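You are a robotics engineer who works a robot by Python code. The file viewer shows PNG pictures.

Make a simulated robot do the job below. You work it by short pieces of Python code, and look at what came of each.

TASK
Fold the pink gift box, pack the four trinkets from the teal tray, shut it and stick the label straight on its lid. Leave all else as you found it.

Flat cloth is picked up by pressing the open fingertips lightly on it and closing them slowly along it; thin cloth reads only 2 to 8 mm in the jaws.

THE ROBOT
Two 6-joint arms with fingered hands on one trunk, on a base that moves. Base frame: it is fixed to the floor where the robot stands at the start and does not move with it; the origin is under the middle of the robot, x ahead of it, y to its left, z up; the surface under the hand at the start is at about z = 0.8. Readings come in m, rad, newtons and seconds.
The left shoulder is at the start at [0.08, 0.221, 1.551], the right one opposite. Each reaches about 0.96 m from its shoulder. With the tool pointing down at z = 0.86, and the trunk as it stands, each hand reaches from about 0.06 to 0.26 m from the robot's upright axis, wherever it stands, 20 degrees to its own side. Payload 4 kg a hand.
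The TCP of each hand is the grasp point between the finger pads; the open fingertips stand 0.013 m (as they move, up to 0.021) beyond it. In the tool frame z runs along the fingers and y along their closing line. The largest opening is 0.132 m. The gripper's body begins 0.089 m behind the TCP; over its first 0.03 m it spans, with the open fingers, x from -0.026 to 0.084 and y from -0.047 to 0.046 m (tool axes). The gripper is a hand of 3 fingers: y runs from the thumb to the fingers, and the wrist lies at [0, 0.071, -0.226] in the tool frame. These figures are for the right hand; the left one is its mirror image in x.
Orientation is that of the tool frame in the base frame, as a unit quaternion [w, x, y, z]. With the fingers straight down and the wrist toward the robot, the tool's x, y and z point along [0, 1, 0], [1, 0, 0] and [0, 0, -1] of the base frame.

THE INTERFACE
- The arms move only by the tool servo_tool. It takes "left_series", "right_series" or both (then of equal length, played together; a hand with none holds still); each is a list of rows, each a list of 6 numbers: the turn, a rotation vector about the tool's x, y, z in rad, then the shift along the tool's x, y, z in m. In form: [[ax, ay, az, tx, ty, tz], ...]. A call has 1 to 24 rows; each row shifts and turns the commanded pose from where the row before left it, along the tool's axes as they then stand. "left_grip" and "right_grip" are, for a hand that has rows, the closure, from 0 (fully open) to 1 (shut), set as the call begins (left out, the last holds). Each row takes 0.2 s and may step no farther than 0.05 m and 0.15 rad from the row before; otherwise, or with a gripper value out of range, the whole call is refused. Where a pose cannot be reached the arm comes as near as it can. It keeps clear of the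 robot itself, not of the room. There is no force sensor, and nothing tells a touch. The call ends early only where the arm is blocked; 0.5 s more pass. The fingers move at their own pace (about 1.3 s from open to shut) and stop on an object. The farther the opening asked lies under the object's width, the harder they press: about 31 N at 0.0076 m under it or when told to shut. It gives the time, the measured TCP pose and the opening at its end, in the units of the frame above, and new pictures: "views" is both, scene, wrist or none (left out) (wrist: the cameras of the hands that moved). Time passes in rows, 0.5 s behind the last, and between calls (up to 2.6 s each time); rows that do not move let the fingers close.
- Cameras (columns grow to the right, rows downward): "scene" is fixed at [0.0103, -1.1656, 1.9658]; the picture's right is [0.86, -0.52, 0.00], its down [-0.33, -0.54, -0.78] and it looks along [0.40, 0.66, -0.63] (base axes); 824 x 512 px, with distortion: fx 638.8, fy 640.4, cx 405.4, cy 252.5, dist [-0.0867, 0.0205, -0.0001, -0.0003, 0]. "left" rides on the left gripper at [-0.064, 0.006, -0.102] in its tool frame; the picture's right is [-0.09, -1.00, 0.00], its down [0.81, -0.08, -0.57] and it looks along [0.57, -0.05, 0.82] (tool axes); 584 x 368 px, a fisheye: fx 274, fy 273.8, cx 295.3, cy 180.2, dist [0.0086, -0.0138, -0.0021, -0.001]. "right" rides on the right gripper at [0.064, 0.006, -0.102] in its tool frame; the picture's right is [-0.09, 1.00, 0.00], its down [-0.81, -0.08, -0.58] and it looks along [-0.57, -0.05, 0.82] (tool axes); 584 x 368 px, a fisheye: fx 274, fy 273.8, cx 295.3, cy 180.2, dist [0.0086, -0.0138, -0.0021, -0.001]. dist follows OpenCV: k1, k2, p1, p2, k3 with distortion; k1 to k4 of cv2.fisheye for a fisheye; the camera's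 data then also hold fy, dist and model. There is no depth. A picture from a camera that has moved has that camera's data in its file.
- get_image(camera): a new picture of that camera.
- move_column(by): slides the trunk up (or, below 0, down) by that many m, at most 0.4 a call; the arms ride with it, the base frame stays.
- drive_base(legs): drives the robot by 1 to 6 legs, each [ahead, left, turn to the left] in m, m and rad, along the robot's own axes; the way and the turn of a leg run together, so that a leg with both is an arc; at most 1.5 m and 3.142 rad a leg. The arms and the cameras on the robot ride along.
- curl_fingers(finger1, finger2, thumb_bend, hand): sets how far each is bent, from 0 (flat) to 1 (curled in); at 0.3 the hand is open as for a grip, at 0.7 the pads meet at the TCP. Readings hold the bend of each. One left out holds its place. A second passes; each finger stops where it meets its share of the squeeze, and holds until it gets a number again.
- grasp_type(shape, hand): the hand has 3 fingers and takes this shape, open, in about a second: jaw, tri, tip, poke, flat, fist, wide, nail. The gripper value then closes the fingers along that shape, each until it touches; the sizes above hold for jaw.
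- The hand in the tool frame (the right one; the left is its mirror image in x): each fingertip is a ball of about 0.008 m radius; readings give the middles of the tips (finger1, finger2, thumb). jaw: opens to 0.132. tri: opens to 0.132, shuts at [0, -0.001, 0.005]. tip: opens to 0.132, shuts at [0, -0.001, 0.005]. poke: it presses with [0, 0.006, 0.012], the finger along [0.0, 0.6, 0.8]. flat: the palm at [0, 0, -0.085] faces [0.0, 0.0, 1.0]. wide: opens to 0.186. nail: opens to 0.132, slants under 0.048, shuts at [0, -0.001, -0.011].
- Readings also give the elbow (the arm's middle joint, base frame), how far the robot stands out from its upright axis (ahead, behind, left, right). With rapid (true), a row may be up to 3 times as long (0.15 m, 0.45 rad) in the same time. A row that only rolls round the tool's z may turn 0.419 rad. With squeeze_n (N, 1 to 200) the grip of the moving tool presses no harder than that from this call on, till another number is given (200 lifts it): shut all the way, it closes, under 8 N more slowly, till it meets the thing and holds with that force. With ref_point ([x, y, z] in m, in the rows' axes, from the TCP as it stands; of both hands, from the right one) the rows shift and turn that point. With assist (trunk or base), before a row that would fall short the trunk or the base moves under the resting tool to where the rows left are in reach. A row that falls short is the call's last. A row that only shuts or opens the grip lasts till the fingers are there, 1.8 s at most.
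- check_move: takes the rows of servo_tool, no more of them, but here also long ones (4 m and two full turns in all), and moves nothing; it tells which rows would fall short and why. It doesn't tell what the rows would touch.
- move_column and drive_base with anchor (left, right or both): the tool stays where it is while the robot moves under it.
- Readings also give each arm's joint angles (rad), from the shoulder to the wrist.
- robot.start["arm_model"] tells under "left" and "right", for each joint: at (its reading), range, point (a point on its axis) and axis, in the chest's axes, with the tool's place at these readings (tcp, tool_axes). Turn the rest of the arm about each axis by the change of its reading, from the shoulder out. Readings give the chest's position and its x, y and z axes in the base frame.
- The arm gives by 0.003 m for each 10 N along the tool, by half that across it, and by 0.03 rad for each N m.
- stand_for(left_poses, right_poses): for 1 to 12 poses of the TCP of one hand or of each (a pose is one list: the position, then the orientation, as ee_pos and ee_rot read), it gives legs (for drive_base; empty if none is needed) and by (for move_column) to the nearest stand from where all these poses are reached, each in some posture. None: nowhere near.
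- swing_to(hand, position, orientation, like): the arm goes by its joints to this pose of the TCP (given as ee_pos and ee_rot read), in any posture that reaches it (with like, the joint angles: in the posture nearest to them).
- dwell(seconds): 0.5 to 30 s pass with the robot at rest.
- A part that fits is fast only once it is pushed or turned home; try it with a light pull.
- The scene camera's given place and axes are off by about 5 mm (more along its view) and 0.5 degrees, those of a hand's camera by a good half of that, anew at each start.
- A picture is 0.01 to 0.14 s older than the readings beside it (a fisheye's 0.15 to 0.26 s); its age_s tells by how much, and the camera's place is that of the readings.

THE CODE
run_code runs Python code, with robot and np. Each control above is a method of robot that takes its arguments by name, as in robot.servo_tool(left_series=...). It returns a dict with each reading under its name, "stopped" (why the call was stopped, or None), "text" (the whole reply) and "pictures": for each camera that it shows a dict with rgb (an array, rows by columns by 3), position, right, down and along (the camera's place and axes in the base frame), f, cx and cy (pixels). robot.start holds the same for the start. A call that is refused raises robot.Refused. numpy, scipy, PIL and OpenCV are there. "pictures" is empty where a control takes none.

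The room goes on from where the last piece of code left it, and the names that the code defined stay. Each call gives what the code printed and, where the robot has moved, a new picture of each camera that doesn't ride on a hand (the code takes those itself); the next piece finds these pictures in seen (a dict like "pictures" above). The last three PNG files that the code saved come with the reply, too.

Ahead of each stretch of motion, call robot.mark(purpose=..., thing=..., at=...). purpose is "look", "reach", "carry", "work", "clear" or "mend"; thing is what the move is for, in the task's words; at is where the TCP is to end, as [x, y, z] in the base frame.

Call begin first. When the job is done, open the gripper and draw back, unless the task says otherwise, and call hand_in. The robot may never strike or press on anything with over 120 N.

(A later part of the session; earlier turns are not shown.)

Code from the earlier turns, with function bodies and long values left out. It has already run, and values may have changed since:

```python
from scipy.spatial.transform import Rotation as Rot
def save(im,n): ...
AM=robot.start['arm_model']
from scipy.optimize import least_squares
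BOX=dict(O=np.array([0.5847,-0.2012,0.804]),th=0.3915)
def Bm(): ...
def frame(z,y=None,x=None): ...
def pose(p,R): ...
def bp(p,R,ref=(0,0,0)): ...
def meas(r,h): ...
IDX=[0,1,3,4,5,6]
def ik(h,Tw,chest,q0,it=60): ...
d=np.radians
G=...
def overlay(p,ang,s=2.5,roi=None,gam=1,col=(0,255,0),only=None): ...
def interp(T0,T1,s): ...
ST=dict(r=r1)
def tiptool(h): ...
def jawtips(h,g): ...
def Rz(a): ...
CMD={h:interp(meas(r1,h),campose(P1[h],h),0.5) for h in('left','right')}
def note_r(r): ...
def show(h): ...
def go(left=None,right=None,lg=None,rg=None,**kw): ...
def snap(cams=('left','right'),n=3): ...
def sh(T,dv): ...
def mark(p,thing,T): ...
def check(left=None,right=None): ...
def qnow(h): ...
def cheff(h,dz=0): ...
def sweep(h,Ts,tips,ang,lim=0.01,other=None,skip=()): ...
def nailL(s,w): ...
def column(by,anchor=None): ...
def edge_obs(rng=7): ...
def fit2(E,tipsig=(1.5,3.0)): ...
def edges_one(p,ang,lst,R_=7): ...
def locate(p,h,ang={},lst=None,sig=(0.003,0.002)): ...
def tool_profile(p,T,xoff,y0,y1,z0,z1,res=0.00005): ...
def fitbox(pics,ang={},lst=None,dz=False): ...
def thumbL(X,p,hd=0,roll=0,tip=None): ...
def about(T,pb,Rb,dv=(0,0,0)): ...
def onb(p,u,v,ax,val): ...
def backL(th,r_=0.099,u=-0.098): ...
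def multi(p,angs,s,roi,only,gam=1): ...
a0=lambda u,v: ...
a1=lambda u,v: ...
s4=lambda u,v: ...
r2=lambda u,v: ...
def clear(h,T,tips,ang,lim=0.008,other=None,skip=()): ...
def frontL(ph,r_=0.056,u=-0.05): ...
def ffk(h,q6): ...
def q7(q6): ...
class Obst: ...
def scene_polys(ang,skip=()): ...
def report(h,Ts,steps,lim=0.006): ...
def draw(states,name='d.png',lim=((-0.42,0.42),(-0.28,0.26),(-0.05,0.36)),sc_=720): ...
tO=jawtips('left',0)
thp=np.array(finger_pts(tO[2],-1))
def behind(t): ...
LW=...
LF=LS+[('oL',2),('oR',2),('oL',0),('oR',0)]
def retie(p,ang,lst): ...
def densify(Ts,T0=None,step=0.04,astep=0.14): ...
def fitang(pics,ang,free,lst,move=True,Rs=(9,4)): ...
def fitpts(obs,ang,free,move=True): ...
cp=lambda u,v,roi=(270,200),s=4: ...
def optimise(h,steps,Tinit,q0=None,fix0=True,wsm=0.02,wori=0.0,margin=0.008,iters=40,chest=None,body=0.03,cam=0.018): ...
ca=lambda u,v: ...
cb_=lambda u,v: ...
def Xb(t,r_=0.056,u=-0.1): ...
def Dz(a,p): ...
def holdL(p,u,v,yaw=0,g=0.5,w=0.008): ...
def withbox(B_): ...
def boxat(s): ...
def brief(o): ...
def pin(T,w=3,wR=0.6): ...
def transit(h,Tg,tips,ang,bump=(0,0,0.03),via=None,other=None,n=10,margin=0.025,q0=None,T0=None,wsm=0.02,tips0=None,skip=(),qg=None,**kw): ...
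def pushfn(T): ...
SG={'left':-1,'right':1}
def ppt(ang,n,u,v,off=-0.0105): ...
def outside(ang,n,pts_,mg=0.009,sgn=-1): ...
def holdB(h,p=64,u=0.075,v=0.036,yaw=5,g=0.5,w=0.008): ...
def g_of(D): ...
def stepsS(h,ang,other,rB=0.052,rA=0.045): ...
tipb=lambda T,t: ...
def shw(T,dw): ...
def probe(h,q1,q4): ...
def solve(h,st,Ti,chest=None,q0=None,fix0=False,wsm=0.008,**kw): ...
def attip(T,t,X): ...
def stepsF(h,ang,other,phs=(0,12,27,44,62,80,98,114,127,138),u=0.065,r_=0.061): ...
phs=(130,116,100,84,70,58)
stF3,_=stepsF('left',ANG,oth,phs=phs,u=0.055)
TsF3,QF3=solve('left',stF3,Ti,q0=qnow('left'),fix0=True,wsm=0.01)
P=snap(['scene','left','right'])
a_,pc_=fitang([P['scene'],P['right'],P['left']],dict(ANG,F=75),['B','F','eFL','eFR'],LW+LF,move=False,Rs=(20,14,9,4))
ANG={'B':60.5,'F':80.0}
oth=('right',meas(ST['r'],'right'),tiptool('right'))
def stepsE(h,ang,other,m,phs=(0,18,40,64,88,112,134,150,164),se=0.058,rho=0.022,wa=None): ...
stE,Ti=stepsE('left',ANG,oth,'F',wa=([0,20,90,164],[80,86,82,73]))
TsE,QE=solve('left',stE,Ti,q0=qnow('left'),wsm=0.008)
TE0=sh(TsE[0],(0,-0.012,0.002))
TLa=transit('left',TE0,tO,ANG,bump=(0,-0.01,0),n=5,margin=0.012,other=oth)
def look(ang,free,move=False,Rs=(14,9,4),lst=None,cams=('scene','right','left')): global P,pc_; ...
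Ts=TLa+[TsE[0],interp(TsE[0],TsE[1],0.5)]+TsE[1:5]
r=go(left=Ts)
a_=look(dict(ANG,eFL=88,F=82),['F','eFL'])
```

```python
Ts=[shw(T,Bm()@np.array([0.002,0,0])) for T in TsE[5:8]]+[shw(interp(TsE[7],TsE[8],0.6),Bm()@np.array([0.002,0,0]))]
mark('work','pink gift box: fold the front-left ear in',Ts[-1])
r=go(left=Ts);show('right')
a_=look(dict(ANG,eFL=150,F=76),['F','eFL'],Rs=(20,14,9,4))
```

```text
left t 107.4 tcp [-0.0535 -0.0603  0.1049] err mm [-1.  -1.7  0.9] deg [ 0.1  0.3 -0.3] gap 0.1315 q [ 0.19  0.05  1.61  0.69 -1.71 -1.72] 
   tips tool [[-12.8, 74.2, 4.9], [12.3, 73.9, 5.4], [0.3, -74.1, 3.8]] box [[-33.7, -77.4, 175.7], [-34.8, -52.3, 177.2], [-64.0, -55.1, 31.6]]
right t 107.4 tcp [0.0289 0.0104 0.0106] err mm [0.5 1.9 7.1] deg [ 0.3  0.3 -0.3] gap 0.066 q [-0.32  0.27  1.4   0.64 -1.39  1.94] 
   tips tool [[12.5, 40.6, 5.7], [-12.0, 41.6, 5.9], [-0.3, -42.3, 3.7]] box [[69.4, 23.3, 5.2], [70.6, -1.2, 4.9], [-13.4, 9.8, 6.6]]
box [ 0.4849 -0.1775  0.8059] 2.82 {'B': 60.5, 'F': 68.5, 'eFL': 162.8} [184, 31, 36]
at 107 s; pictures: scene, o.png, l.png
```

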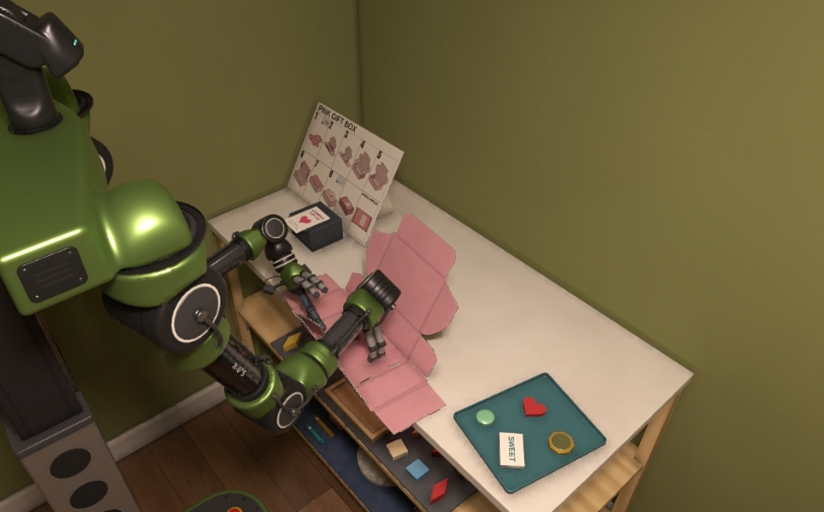

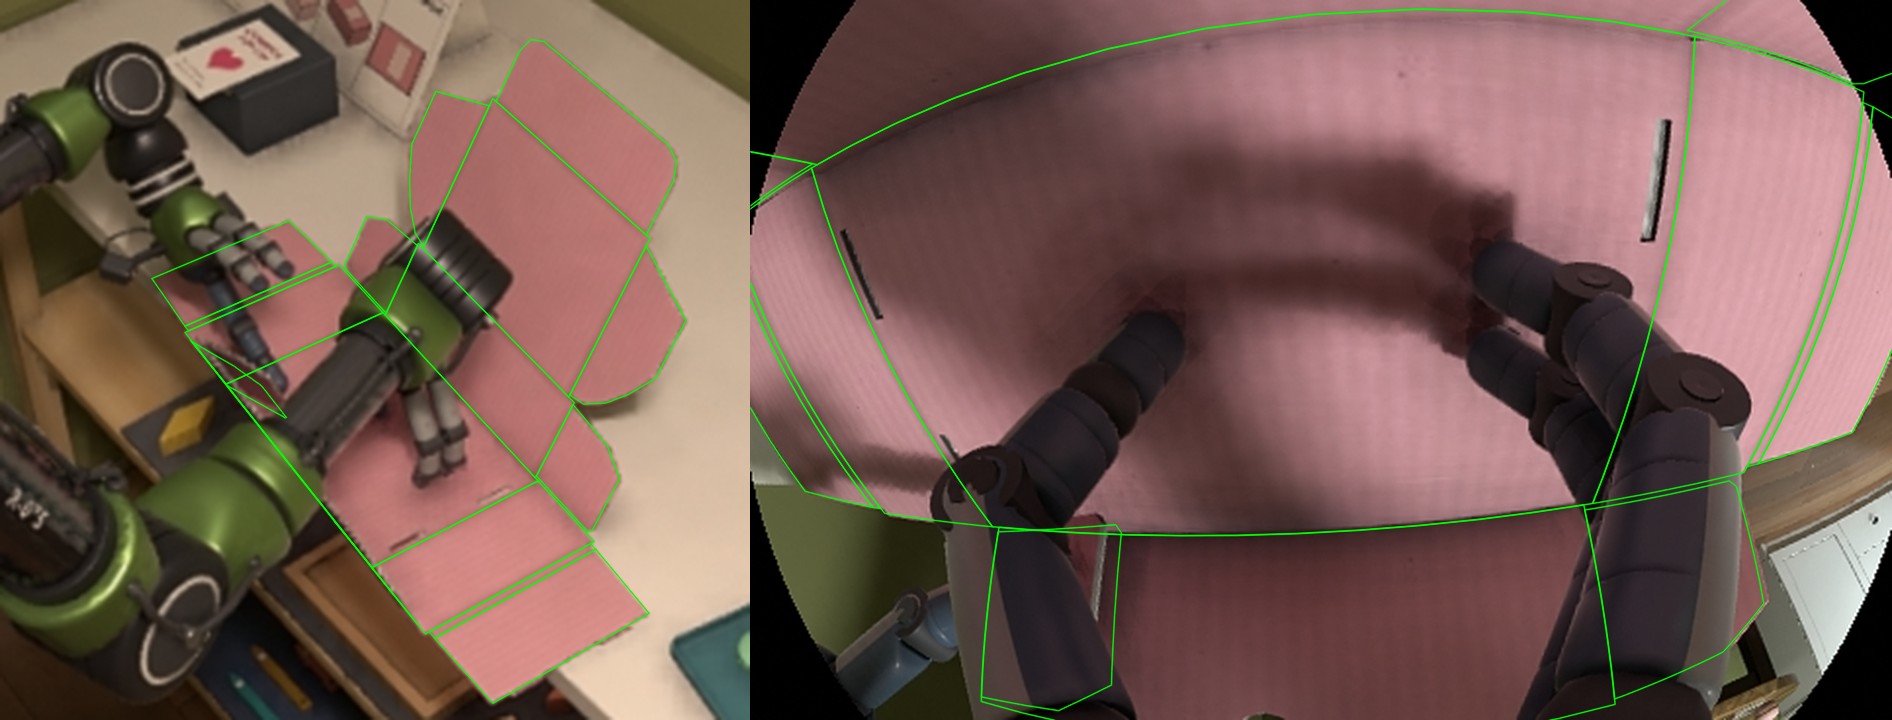

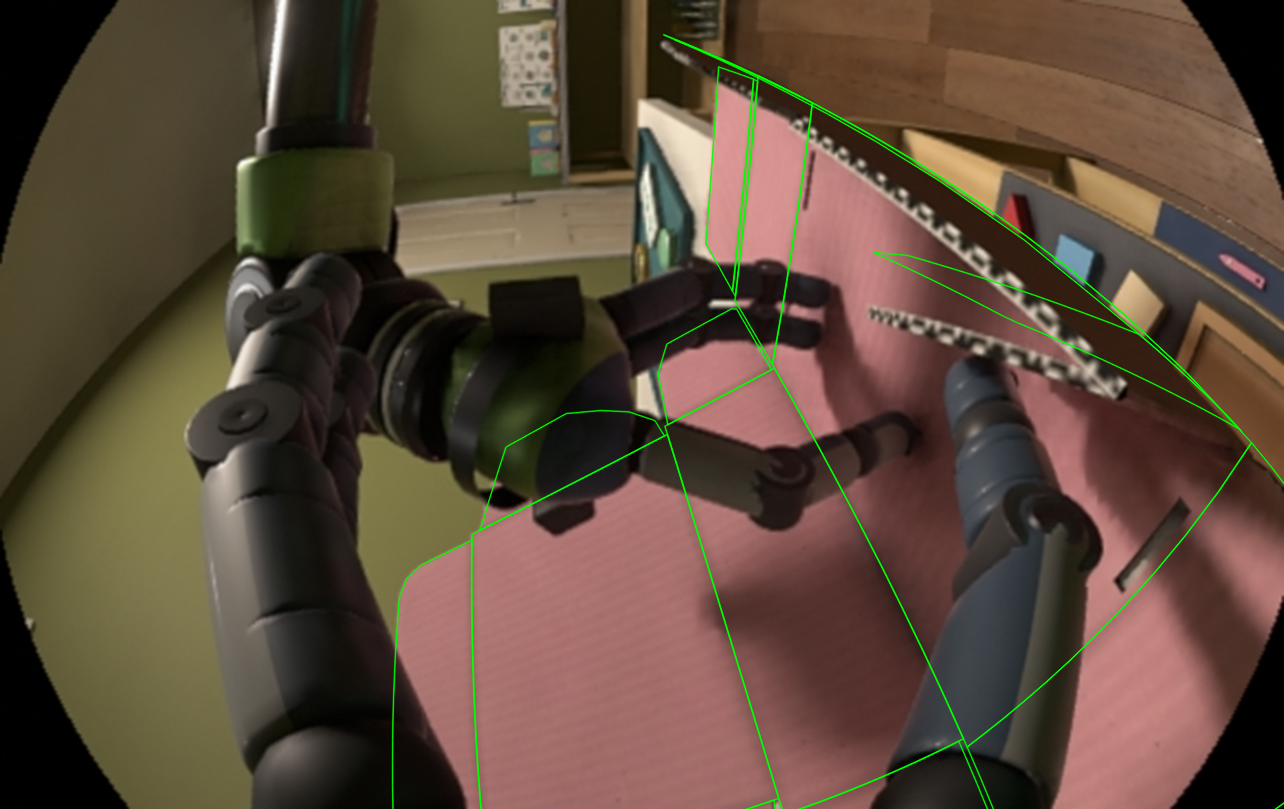

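```python
t_=G['b']+G['H']
px=lambda x,y,s=2.2:(np.array([x,y])+0.5)/s-0.5
L_=P['left']
a_=fitpts([(L_,'F',(-G['ae'],-t_),px(1122,390)),(L_,'F',(G['ae'],-t_),px(795,124)),(L_,'eFL',(-G['ee'],-(t_-.0185)),px(868,312))],dict(ANG,F=75,eFL=158),['F','eFL'],move=False)
save(overlay(L_,a_,2.2),'l.png')
```

```text
box [ 0.4849 -0.1775  0.8059] 2.82 {'B': 60.5, 'F': 70.9, 'eFL': 157.5} res [ 8.5 65.8  5.6]
at 107 s; pictures: l.png
```

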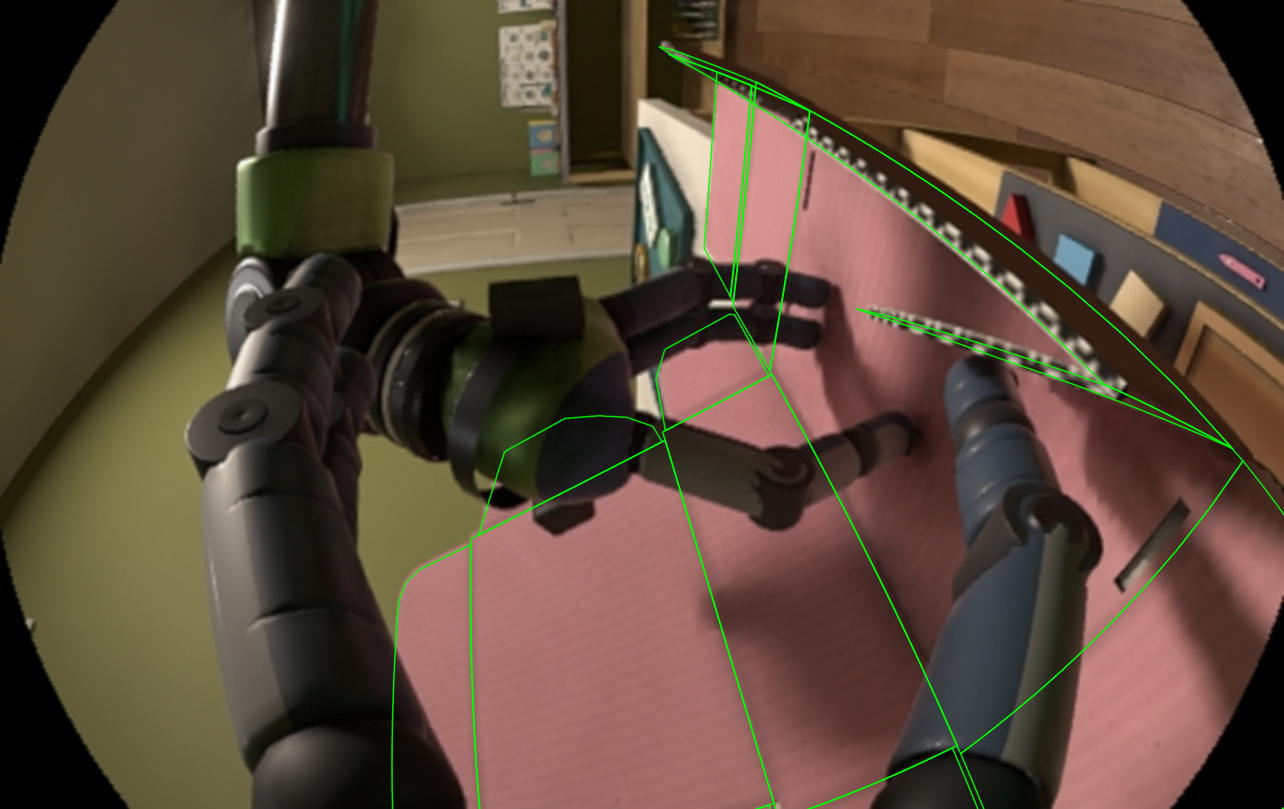

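```python
A2=dict(ANG,F=76,eFL=90)
stE2,Ti=stepsE('left',A2,oth,'B',phs=(0,18,40,64,88,112,132,146,157),rho=0.028,wa=([0,20,90,157],[60.5,68,68,59]))
TsE2,QE2=solve('left',stE2,Ti,q0=qnow('left'),wsm=0.008);print(QE2.round(2))
TE0=sh(TsE2[0],(-0.002,0.009,-0.001))
back=[shw(T,Bm()@np.array([0.0,0.002,0])) for T in (TsE[6],TsE[5],TsE[4])]
qb=ik('left',back[-1],cheff('left'),qnow('left'))[0]
Tv=sh(TsE2[0],(-0.042,0.004,0.006))
TLa=transit('left',Tv,tO,A2,bump=(-0.05,-0.0,0.01),n=7,margin=0.014,other=oth,q0=qb,T0=back[-1])
Tv2=sh(TsE2[0],(-0.02,0.011,0.001))
Ts=densify(back+TLa+[Tv2,TE0],CMD['left'],step=0.045,astep=0.148)
print(np.array([tipb(T,tO[2]) for T in Ts+TsE2]).round(3))
print(len(Ts),brief(sweep('left',Ts[3:],tO,A2,0.012,oth)));check(left=(Ts+TsE2)[::2])
draw([(stE2[i]['ang'],[('left',TsE2[i],tO),oth]) for i in (0,4,8)],sc_=600,lim=((-0.52,0.32),(-0.28,0.26),(-0.05,0.36)))
```

```text
cost 0.00154 goal err 0.0040 q end [-0.14 -0.16  1.27  2.54 -0.43 -2.45] margin -0.02 max turn 1.44
    eBL:th_1=1@0 wL:knob=-1@2 lid:f2_1=-9@3 hand:f1_2=8@4 base:palm=-7@8 F:palm=-29@8 eFL:palm=-26@8 oL:palm=-2@8 table:palm=1@8
[[ 0.05  0.81  0.61  0.16 -1.54 -2.83]
 [ 0.03  0.68  0.89  0.13 -1.67 -2.8 ]
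 [-0.12  0.63  1.01 -0.24 -1.81 -2.16]
 [-0.13  0.63  1.01 -0.2  -2.02 -1.01]
 [-0.21  0.63  1.   -0.3  -2.   -1.46]
 [-0.19  0.57  1.15 -0.1  -1.88 -2.44]
 [ 0.02  0.59  1.02  0.44 -1.77 -2.72]
 [ 0.28  0.3   0.97  1.27 -1.4  -2.69]
 [-0.14 -0.16  1.27  2.54 -0.43 -2.45]]
cost 0.00010 goal err 0.0013 q end [ 0.11  0.85  0.56  0.15 -1.53 -2.9 ] margin 0.10 max turn 0.30
11 rows eFL:th_tip=2@0 eBL:th_tip=6@7
[[-0.082 -0.033  0.033]
 [-0.102 -0.023  0.032]
 [-0.127 -0.021  0.03 ]
 [-0.121 -0.005  0.038]
 [-0.117  0.011  0.049]
 [-0.115  0.028  0.06 ]
 [-0.117  0.045  0.071]
 [-0.122  0.064  0.081]
 [-0.132  0.083  0.085]
 [-0.148  0.101  0.082]
 [-0.165  0.115  0.073]
 [-0.183  0.121  0.058]
 [-0.199  0.117  0.041]
 [-0.214  0.106  0.024]
 [-0.192  0.113  0.019]
 [-0.174  0.111  0.017]
 [-0.172  0.102  0.018]
 [-0.173  0.081  0.029]
 [-0.166  0.061  0.037]
 [-0.15   0.046  0.042]
 [-0.128  0.036  0.046]
 [-0.103  0.037  0.049]
 [-0.083  0.046  0.048]
 [-0.072  0.055  0.045]
 [-0.064  0.06   0.041]]
16 eFL:th_tip=2@0 eBL:th_tip=6@7 wL:knob=-8@12 table:th_tip=11@12
every row is in reach
left fingertips at the last pose, as now bent (base frame): [[0.462, -0.083, 0.971], [0.468, -0.06, 0.967], [0.541, -0.109, 0.848]]
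at 107 s; pictures: scene, d.png
```

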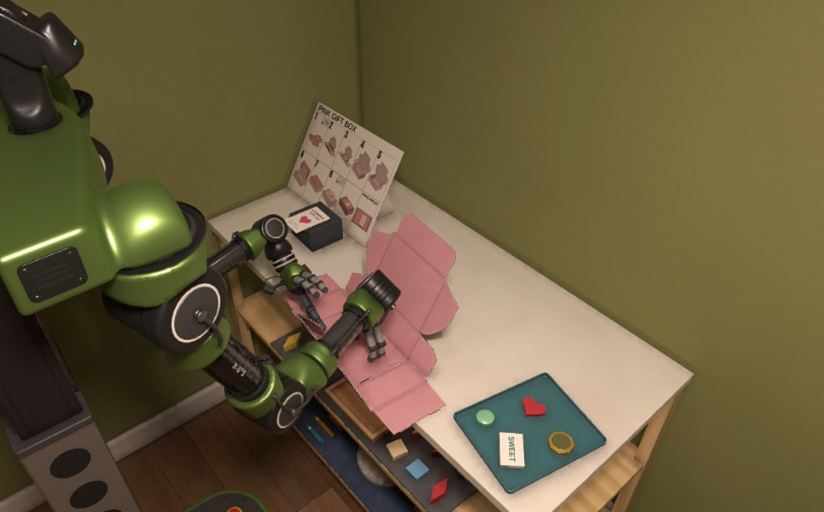

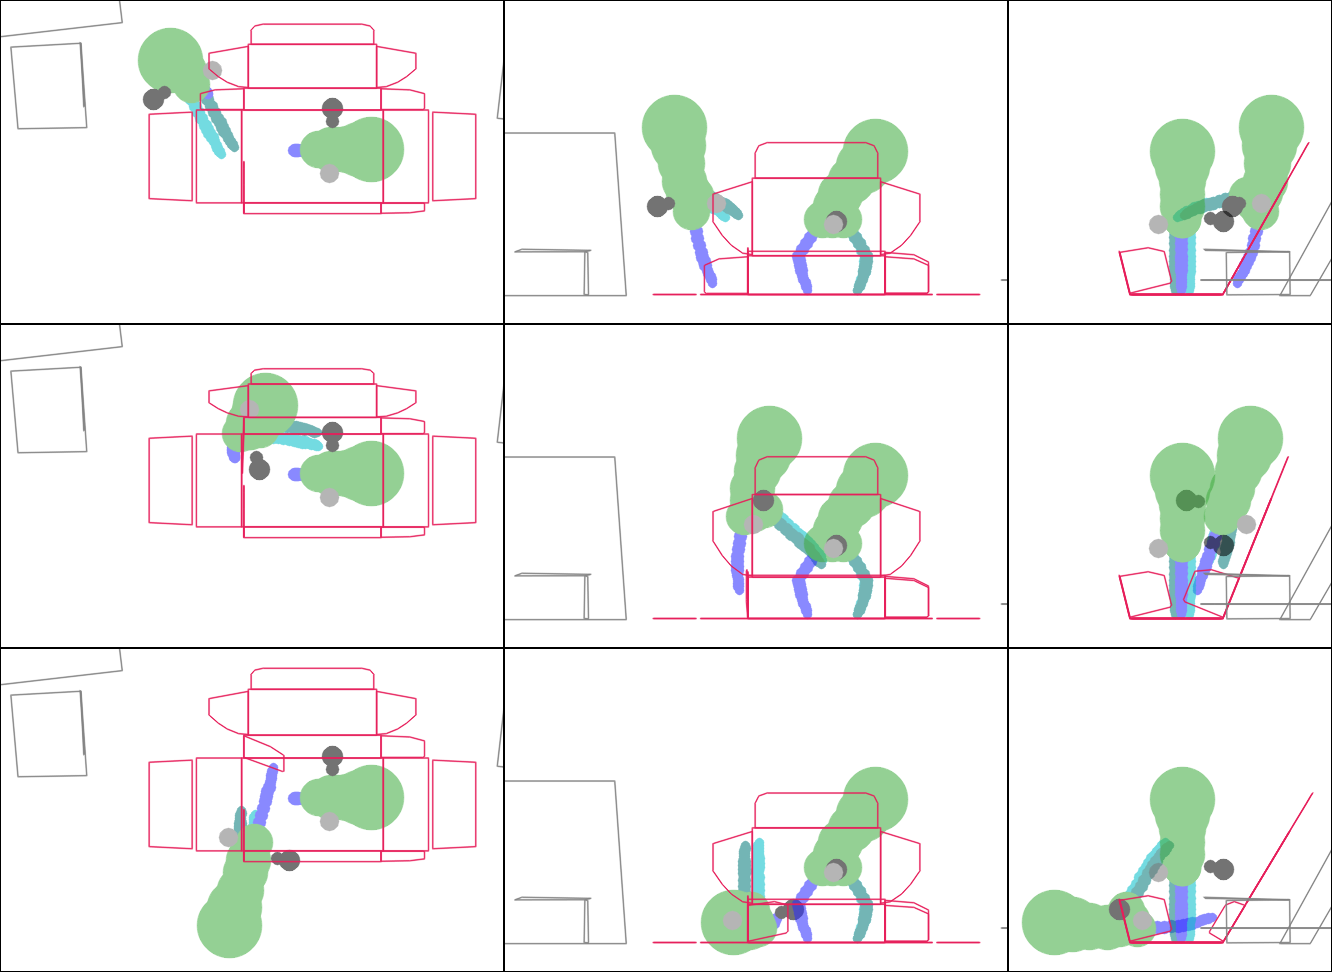

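```python
def seed(h,st,qa,qb=None,chest=None):
    ch=cheff(h) if chest is None else chest;Wb_=np.linalg.inv(pose(BOX['O'],Bm()))@ch;out=[];qa=np.array(qa,float);qb=qa if qb is None else np.array(qb,float)
    for i,s in enumerate(st):
        qn=qa+(qb-qa)*i/max(1,len(st)-1);tp,X,_=s['goals'][0];R0=(Wb_@ffk(h,qn)[0])[:3,:3]
        def f(q):
            T=Wb_@ffk(h,q)[0];return np.r_[(T[:3,:3]@tp+T[:3,3]-X)*10,Rot.from_matrix(T[:3,:3]@R0.T).as_rotvec()*0.5,(q-qn)*0.15]
        rg=np.array(AM[h]['range'])[IDX];q=least_squares(f,np.clip(qn,rg[:,0]+.06,rg[:,1]-.06),bounds=(rg[:,0]+.05,rg[:,1]-.05)).x;out.append(ch@ffk(h,q)[0])
    return out
def stepsE(h,ang,other,m,phs=(0,18,40,64,88,112,134,150,164),se=0.058,rho=0.022,wa=None):
    s=SG[h];t=jawtips(h,0);st=[];n='e'+m+h[0].upper();f=-1 if m=='F' else 1
    for ph in phs:
        a=dict(ang);a[n]=ph
        if wa is not None: a[m]=float(np.interp(ph,*wa))
        X=ppt(a,n,s*(G['ae']+se),f*(G['b']+rho))
        st.append(dict(tips=t,ang=a,other=other,goals=[(t[2],X,2)],fn=outside(a,n,thp[2:3],0.0115),touch={('th_tip',n):0,('th_2',n):0.0,('th_1',n):0.004,('f','lid'):0.018,('f','w'):0.018}))
    return st
stE2=stepsE('left',A2,oth,'B',phs=(0,18,40,64,88,112,132,146,157),rho=0.028,wa=([0,20,90,157],[60.5,68,68,59]))
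qa=[0.2,0.55,1.0,0.45,-1.75,-2.0];qb=[0.05,0.25,1.5,0.5,-1.5,-1.2]
TsE2,QE2=solve('left',stE2,seed('left',stE2,qa,qb),q0=q7(np.array(qa)),wsm=0.008);print(QE2.round(2))
draw([(stE2[i]['ang'],[('left',TsE2[i],tO),oth]) for i in (0,4,8)],sc_=600,lim=((-0.52,0.32),(-0.28,0.26),(-0.05,0.36)))
```

```text
cost 0.00001 goal err 0.0008 q end [ 0.12  0.44  1.11  0.67 -1.7  -1.4 ] margin 0.18 max turn 0.25
    eBL:th_1=-1@0 wL:knob=7@0
[[ 0.11  0.79  0.62  0.29 -1.53 -2.82]
 [ 0.15  0.74  0.71  0.35 -1.64 -2.62]
 [ 0.19  0.68  0.8   0.43 -1.73 -2.43]
 [ 0.21  0.62  0.87  0.51 -1.8  -2.24]
 [ 0.21  0.56  0.94  0.59 -1.83 -2.05]
 [ 0.19  0.52  0.99  0.65 -1.82 -1.86]
 [ 0.16  0.49  1.04  0.67 -1.78 -1.69]
 [ 0.14  0.46  1.08  0.68 -1.74 -1.54]
 [ 0.12  0.44  1.11  0.67 -1.7  -1.4 ]]
at 107 s; pictures: d.png
```

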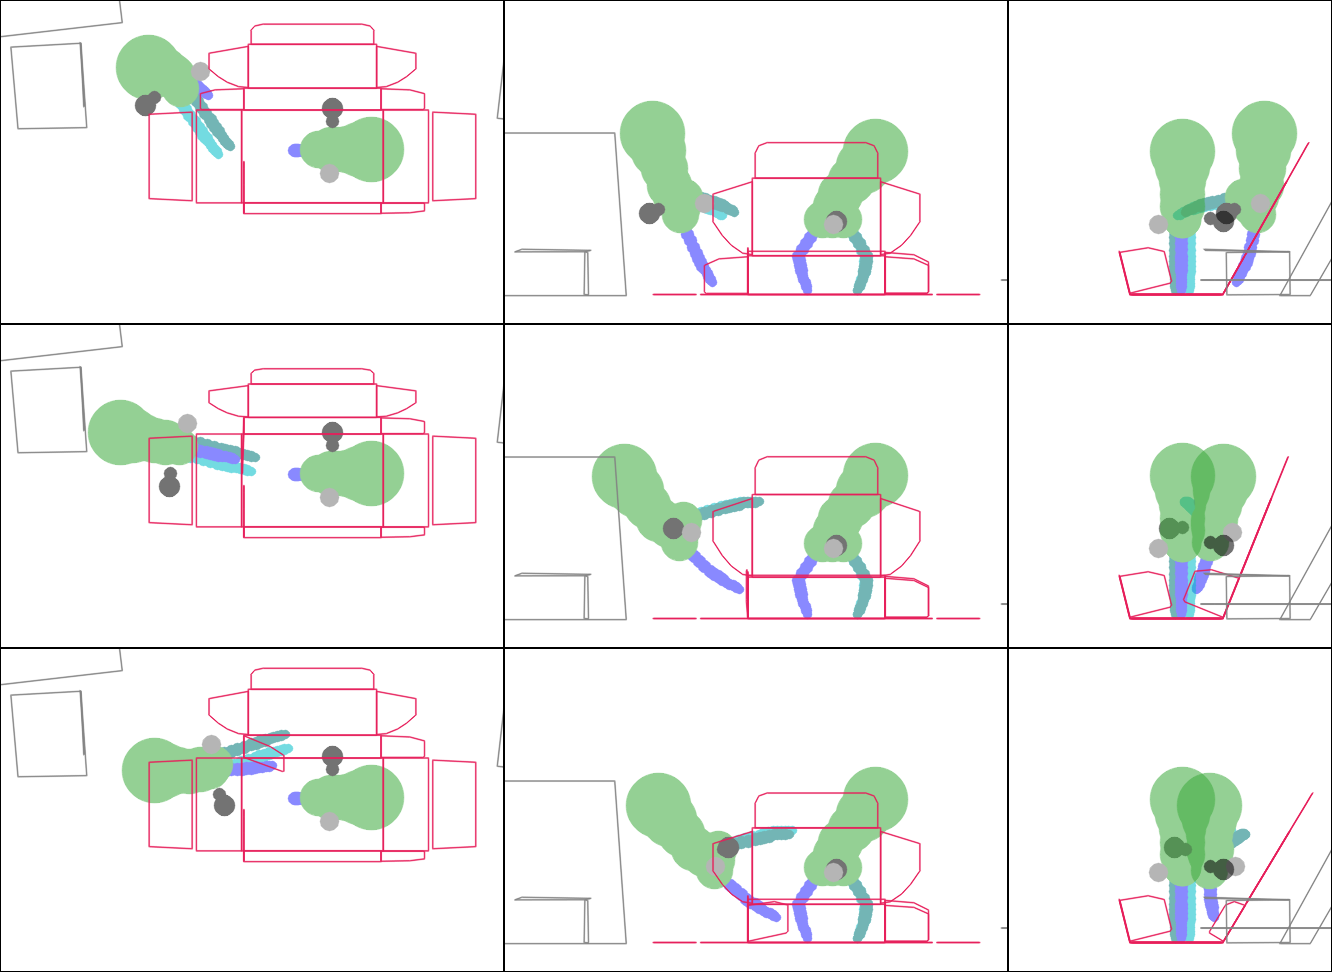

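```python
def stepsE(h,ang,other,m,phs=(0,18,40,64,88,112,134,150,164),se=0.058,rho=0.022,wa=None):
    s=SG[h];t=jawtips(h,0);st=[];n='e'+m+h[0].upper();f=-1 if m=='F' else 1
    for ph in phs:
        a=dict(ang);a[n]=ph;val=lambda x:float(np.interp(ph,*x)) if isinstance(x,tuple) else x
        if wa is not None: a[m]=val(wa)
        X=ppt(a,n,s*(G['ae']+val(se)),f*(G['b']+val(rho)))
        st.append(dict(tips=t,ang=a,other=other,goals=[(t[2],X,2)],fn=outside(a,n,thp[2:3],0.009),touch={('','w'):0.018,('','lid'):0.018,('th','w'):0.01,('th_tip',n):0,('th_2',n):0.0,('th_1',n):0.002}))
    return st
stE2=stepsE('left',A2,oth,'B',phs=(0,18,40,64,88,112,132,146,157),se=([0,60],[0.063,0.058]),rho=([0,88],[0.041,0.026]),wa=([0,20,90,157],[60.5,72,68,58]))
qa=[0.25,0.62,0.9,0.45,-1.75,-2.4];qb=[0.08,0.3,1.4,0.55,-1.6,-1.5]
TsE2,QE2=solve('left',stE2,seed('left',stE2,qa,qb),q0=q7(np.array(qa)),wsm=0.008);print(QE2.round(2))
TE0=sh(TsE2[0],(-0.004,0.008,-0.004))
Tv=sh(TsE2[0],(-0.036,0.0,0.0));Tv2=sh(TsE2[0],(-0.02,0.009,-0.004))
back=[shw(T,Bm()@np.array([0.0,0.002,0])) for T in (TsE[6],TsE[5],TsE[4])]+[sh(TsE[4],(-0.03,0.008,0.004))]
qb_=ik('left',back[-1],cheff('left'),qnow('left'))[0]
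TLa=transit('left',Tv,tO,A2,bump=(-0.03,-0.0,0.0),n=6,margin=0.016,other=oth,q0=qb_,T0=back[-1])
Ts=densify(back+TLa+[Tv2,TE0],CMD['left'],step=0.045,astep=0.148)
print(np.array([tipb(T,tO[2]) for T in Ts+TsE2]).round(3))
print(len(Ts),brief(sweep('left',Ts[3:],tO,A2,0.016,oth)));check(left=(Ts+TsE2)[::2])
draw([(stE2[i]['ang'],[('left',TsE2[i],tO),oth]) for i in (0,1,8)],sc_=600,lim=((-0.52,0.32),(-0.28,0.26),(-0.05,0.36)))
```

```text
cost 0.00000 goal err 0.0002 q end [ 0.11  0.59  0.85  0.65 -1.7  -1.89] margin 0.18 max turn 0.18
    eBL:th_2=1@0
[[ 0.14  0.8   0.62  0.34 -1.55 -2.82]
 [ 0.16  0.78  0.66  0.37 -1.66 -2.69]
 [ 0.17  0.75  0.69  0.4  -1.73 -2.55]
 [ 0.18  0.71  0.72  0.46 -1.79 -2.42]
 [ 0.17  0.67  0.75  0.52 -1.82 -2.29]
 [ 0.15  0.65  0.78  0.58 -1.81 -2.17]
 [ 0.13  0.63  0.81  0.62 -1.78 -2.06]
 [ 0.12  0.61  0.83  0.64 -1.74 -1.97]
 [ 0.11  0.59  0.85  0.65 -1.7  -1.89]]
cost 0.00009 goal err 0.0014 q end [ 0.19  0.84  0.55  0.33 -1.53 -2.88] margin 0.12 max turn 0.25
10 rows eBL:th_tip=-2@3
[[-0.082 -0.033  0.033]
 [-0.102 -0.023  0.032]
 [-0.127 -0.021  0.03 ]
 [-0.157 -0.015  0.034]
 [-0.163  0.009  0.028]
 [-0.17   0.035  0.024]
 [-0.179  0.061  0.021]
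 [-0.193  0.09   0.022]
 [-0.205  0.113  0.023]
 [-0.211  0.124  0.023]
 [-0.213  0.127  0.023]
 [-0.214  0.124  0.023]
 [-0.214  0.117  0.026]
 [-0.213  0.107  0.03 ]
 [-0.197  0.116  0.026]
 [-0.181  0.115  0.026]
 [-0.177  0.107  0.03 ]
 [-0.176  0.081  0.039]
 [-0.167  0.06   0.042]
 [-0.149  0.043  0.045]
 [-0.127  0.034  0.046]
 [-0.102  0.036  0.048]
 [-0.083  0.045  0.047]
 [-0.072  0.055  0.043]
 [-0.065  0.064  0.039]]
16 oL:th_tip=13@3 table:th_tip=15@3 eBL:th_tip=-2@4
every row is in reach
left fingertips at the last pose, as now bent (base frame): [[0.535, -0.135, 0.992], [0.559, -0.137, 0.991], [0.545, -0.109, 0.846]]
at 107 s; pictures: scene, d.png
```

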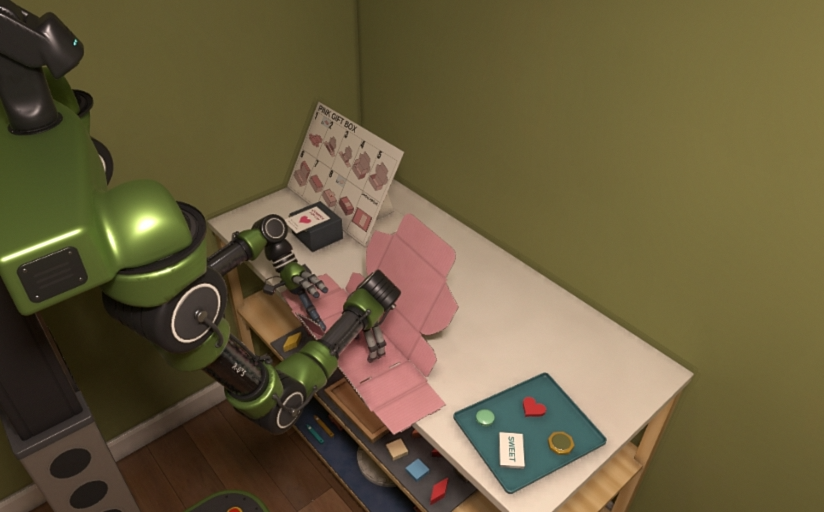

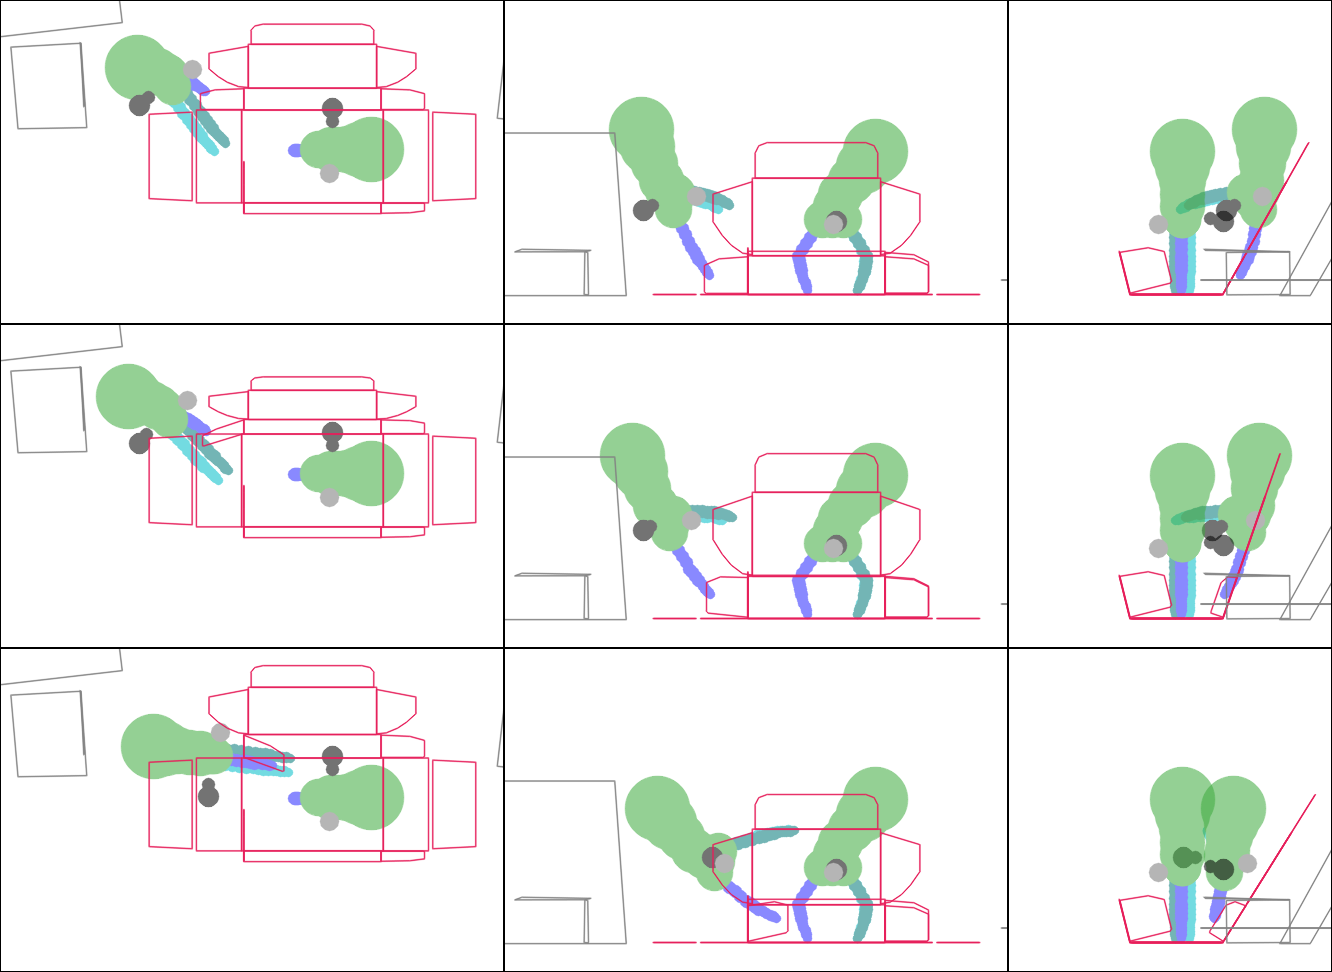

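```python
def wstep(h,X,ang,other,t=None,k=2,touch=None,w=2,**kw):
    t=jawtips(h,0) if t is None else t
    return dict(tips=t,ang=ang,other=other,goals=[(t[k],np.array(X,float),w)],touch=dict({('','w'):0.018,('','lid'):0.018},**{}) if touch is None else touch,**kw)
pts_=[(-0.082,-0.033,0.033),(-0.103,-0.021,0.032),(-0.135,-0.01,0.032),(-0.17,0.018,0.032),(-0.199,0.056,0.032),(-0.211,0.092,0.031),(-0.203,0.113,0.028),(-0.184,0.116,0.027)]
stW=[wstep('left',X,dict(A2,eFL=e),oth,touch={('','w'):0.018,('','lid'):0.018,('th','eFL'):0,('th','eBL'):0.004}) for X,e in zip(pts_,(136,114,90,90,90,90,90,90))]
Ti=seed('left',stW,qnow('left')[IDX],QE2[0])+TsE2
TsA,QA=solve('left',stW+stE2,Ti,q0=qnow('left'),fix0=True,wsm=0.008);print(QA.round(2))
Ts=densify(TsA[:8],CMD['left'],step=0.048,astep=0.148)
print(len(Ts),brief(sweep('left',Ts[3:],tO,A2,0.016,oth)));check(left=Ts+TsA[8:])
```

```text
cost 0.00001 goal err 0.0002 q end [ 0.11  0.69  0.65  0.69 -1.65 -2.31] margin 0.18 max turn 0.16
    eFL:th_tip=6@0 eBL:th_2=1@8
[[ 0.2   0.15  1.51  0.66 -1.75 -1.89]
 [ 0.21  0.24  1.41  0.61 -1.79 -2.06]
 [ 0.23  0.34  1.31  0.54 -1.83 -2.23]
 [ 0.23  0.44  1.2   0.45 -1.8  -2.38]
 [ 0.23  0.53  1.09  0.37 -1.71 -2.51]
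 [ 0.2   0.62  0.97  0.33 -1.61 -2.62]
 [ 0.17  0.69  0.85  0.31 -1.54 -2.71]
 [ 0.14  0.74  0.74  0.33 -1.53 -2.79]
 [ 0.14  0.78  0.66  0.34 -1.55 -2.82]
 [ 0.16  0.79  0.63  0.38 -1.64 -2.8 ]
 [ 0.17  0.78  0.62  0.42 -1.71 -2.74]
 [ 0.17  0.76  0.62  0.47 -1.76 -2.67]
 [ 0.16  0.74  0.62  0.53 -1.78 -2.59]
 [ 0.15  0.72  0.63  0.6  -1.77 -2.5 ]
 [ 0.13  0.71  0.63  0.64 -1.73 -2.43]
 [ 0.12  0.7   0.64  0.67 -1.69 -2.36]
 [ 0.11  0.69  0.65  0.69 -1.65 -2.31]]
12 eFL:th_2=-9@0 eBL:th_2=10@8
every row is in reach
left fingertips at the last pose, as now bent (base frame): [[0.499, -0.115, 0.987], [0.521, -0.123, 0.992], [0.545, -0.108, 0.846]]
at 107 s; pictures: scene
```

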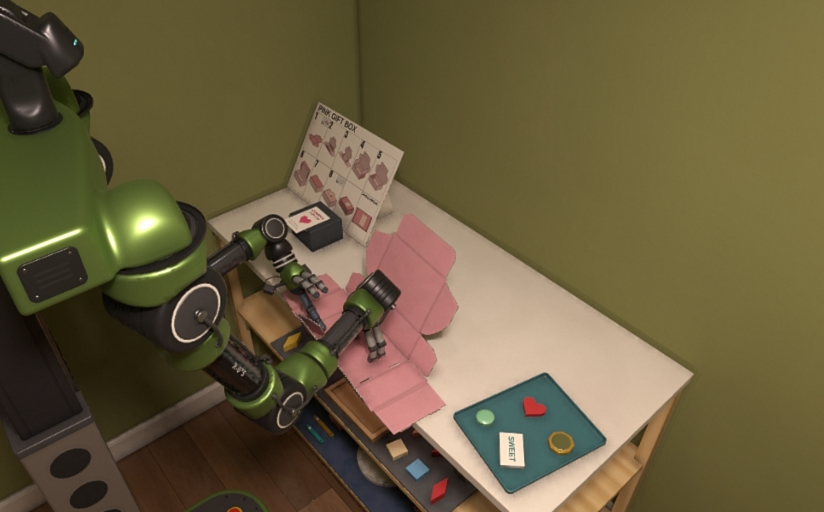

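```python
mark('reach','pink gift box: back-left ear',Ts[-1])
r=go(left=Ts);show('right')
a_=look(dict(ANG,eFL=90,F=76),['F','eFL','B'],Rs=(24,14,9,4))
```

```text
left t 110.6 tcp [-0.171   0.0667  0.0839] err mm [-0.1 -2.2 -0.1] deg [-0.1  0.2 -0.2] gap 0.1319 q [ 0.14  0.74  0.75  0.33 -1.53 -2.78] 
   tips tool [[-12.8, 74.2, 4.9], [12.3, 73.9, 5.4], [-0.1, -75.7, 3.9]] box [[-162.6, 8.5, 131.2], [-142.9, 22.6, 137.8], [-184.5, 114.2, 26.4]]
right t 110.6 tcp [0.0287 0.0104 0.0104] err mm [0.3 1.9 6.9] deg [ 0.2  0.4 -0.4] gap 0.0659 q [-0.32  0.26  1.4   0.64 -1.39  1.93] 
   tips tool [[11.7, 41.4, 4.8], [-12.5, 40.8, 4.3], [-0.3, -42.3, 3.7]] box [[70.0, 22.4, 5.8], [69.6, -1.8, 6.2], [-13.6, 9.9, 6.5]]
code28:18: RuntimeWarning: invalid value encountered in scalar divide
  if (ci[0]-ci[1])/(ci[0]+ci[1])<0.09 or ci[2]<0.85*ci[1] or ci[0]<70: continue
box [ 0.4849 -0.1775  0.8059] 2.82 {'B': 60.3, 'F': 74.8, 'eFL': 86.8} [198, 41, 142]
at 111 s; pictures: scene, o.png, l.png
```

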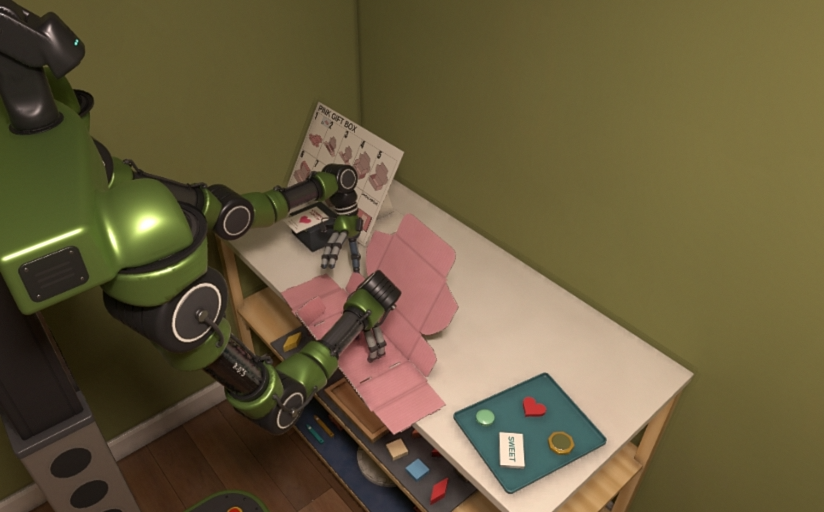

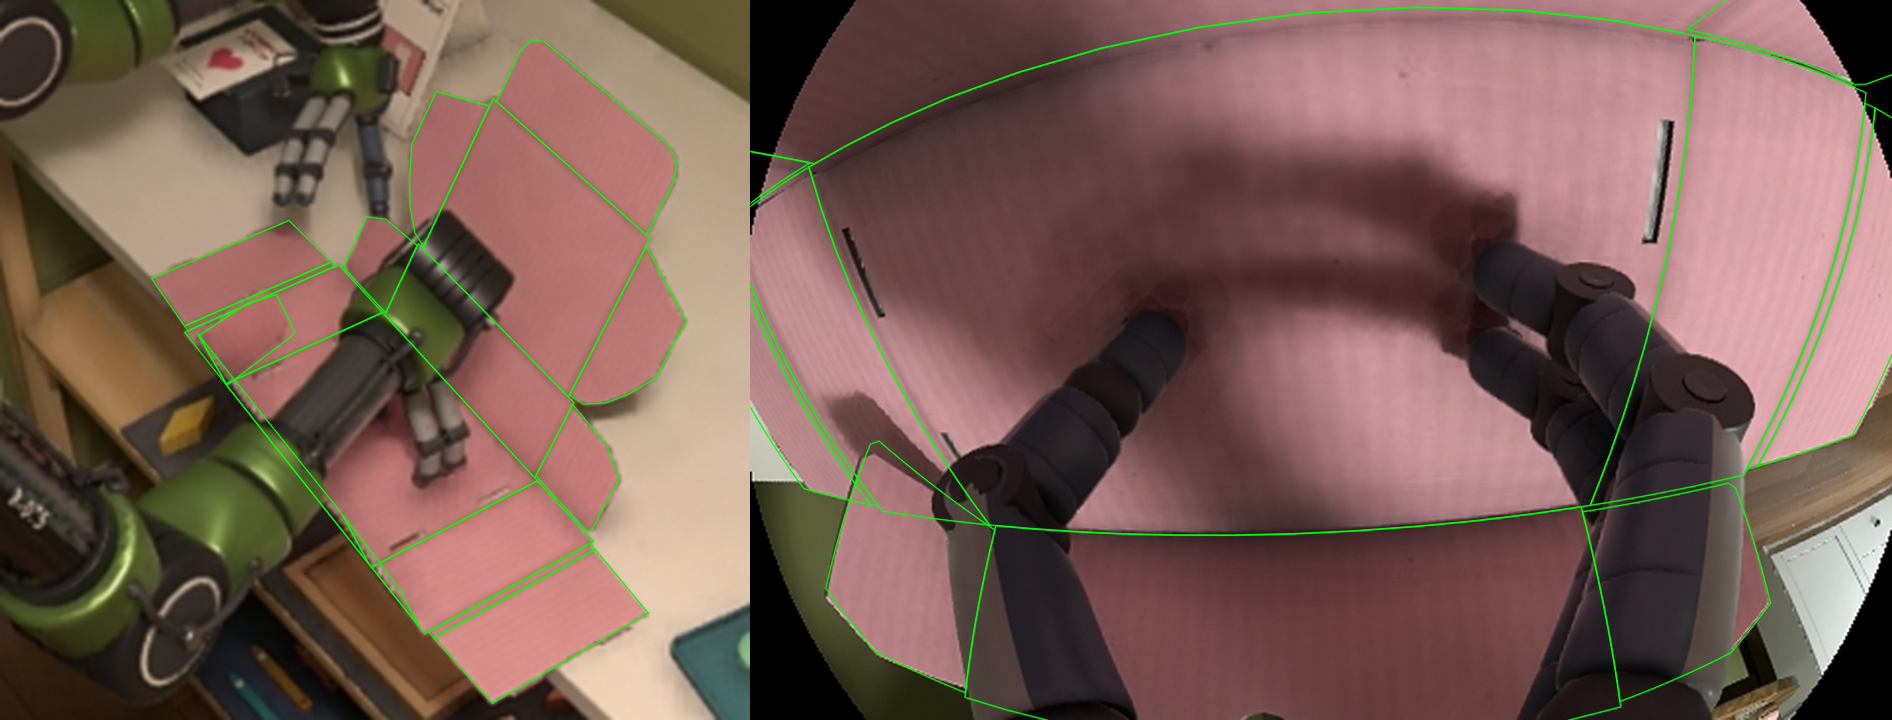

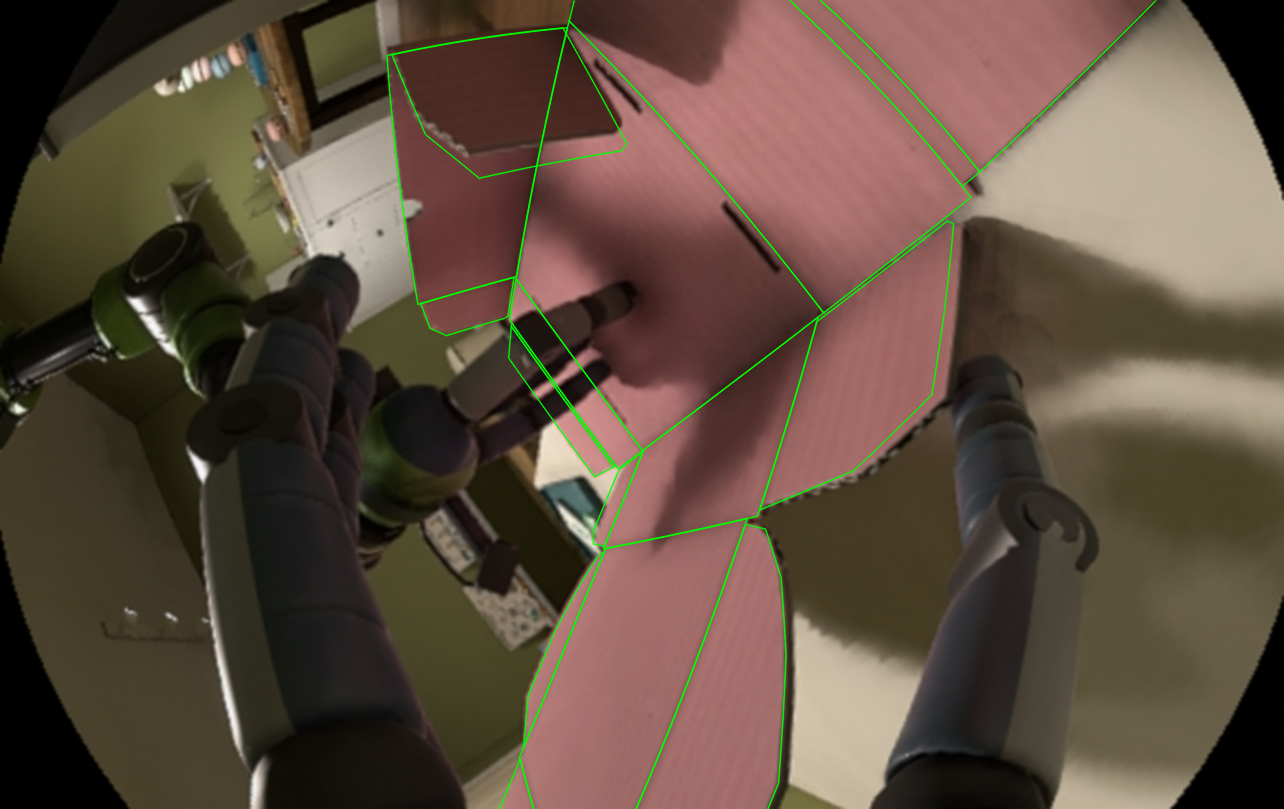

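```python
L_=pc_['left']
a_=fitpts([(L_,'F',(-G['ae'],-t_),px(388,50)),(L_,'eFL',(-G['ee'],-(t_-.0185)),px(468,155)),(L_,'eFL',(-G['ee'],-(G['b']+.004)),px(621,129)),(L_,'eBL',(-G['ee'],(t_-.0185)),px(950,402))],dict(ANG,F=75,eFL=95),['F','eFL','eBL'],move=False)
ANG=dict(a_)
Ts=densify([TsA[8],interp(TsA[8],TsA[9],0.5)]+TsA[9:14],CMD['left'],step=0.048,astep=0.148)
mark('work','pink gift box: fold the back-left ear in',Ts[-1])
r=go(left=Ts);show('right')
a_=look(dict(ANG,eBL=108,B=68),['eBL','B'],Rs=(24,14,9,4))
```

```text
box [ 0.4849 -0.1775  0.8059] 2.82 {'B': 60.5, 'F': 72.4, 'eFL': 79.3, 'eBL': -4.2} res [1.2 0.7 0.9 1.7]
left t 112.7 tcp [-0.1039  0.0177  0.122 ] err mm [ 0.6 -0.1  1.1] deg [0.  0.6 0.1] gap 0.1319 q [ 0.14  0.72  0.65  0.6  -1.77 -2.49] 
   tips tool [[-12.8, 74.2, 4.9], [12.3, 73.9, 5.4], [-0.5, -74.1, 5.4]] box [[-105.2, -15.6, 189.7], [-90.7, 4.3, 194.7], [-101.6, 34.8, 49.7]]
right t 112.7 tcp [0.0284 0.0099 0.0114] err mm [0.  1.4 7.9] deg [ 0.2  0.2 -0.3] gap 0.0659 q [-0.32  0.26  1.4   0.64 -1.39  1.94] 
   tips tool [[12.3, 41.0, 6.2], [-12.0, 40.5, 5.6], [-0.3, -42.3, 3.7]] box [[69.4, 22.5, 5.6], [69.1, -1.8, 6.1], [-13.8, 9.2, 7.4]]
box [ 0.4849 -0.1775  0.8059] 2.82 {'B': 73.6, 'F': 72.4, 'eFL': 79.3, 'eBL': 96.0} [178, 45, 108]
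at 113 s; pictures: scene, o.png, l.png
```

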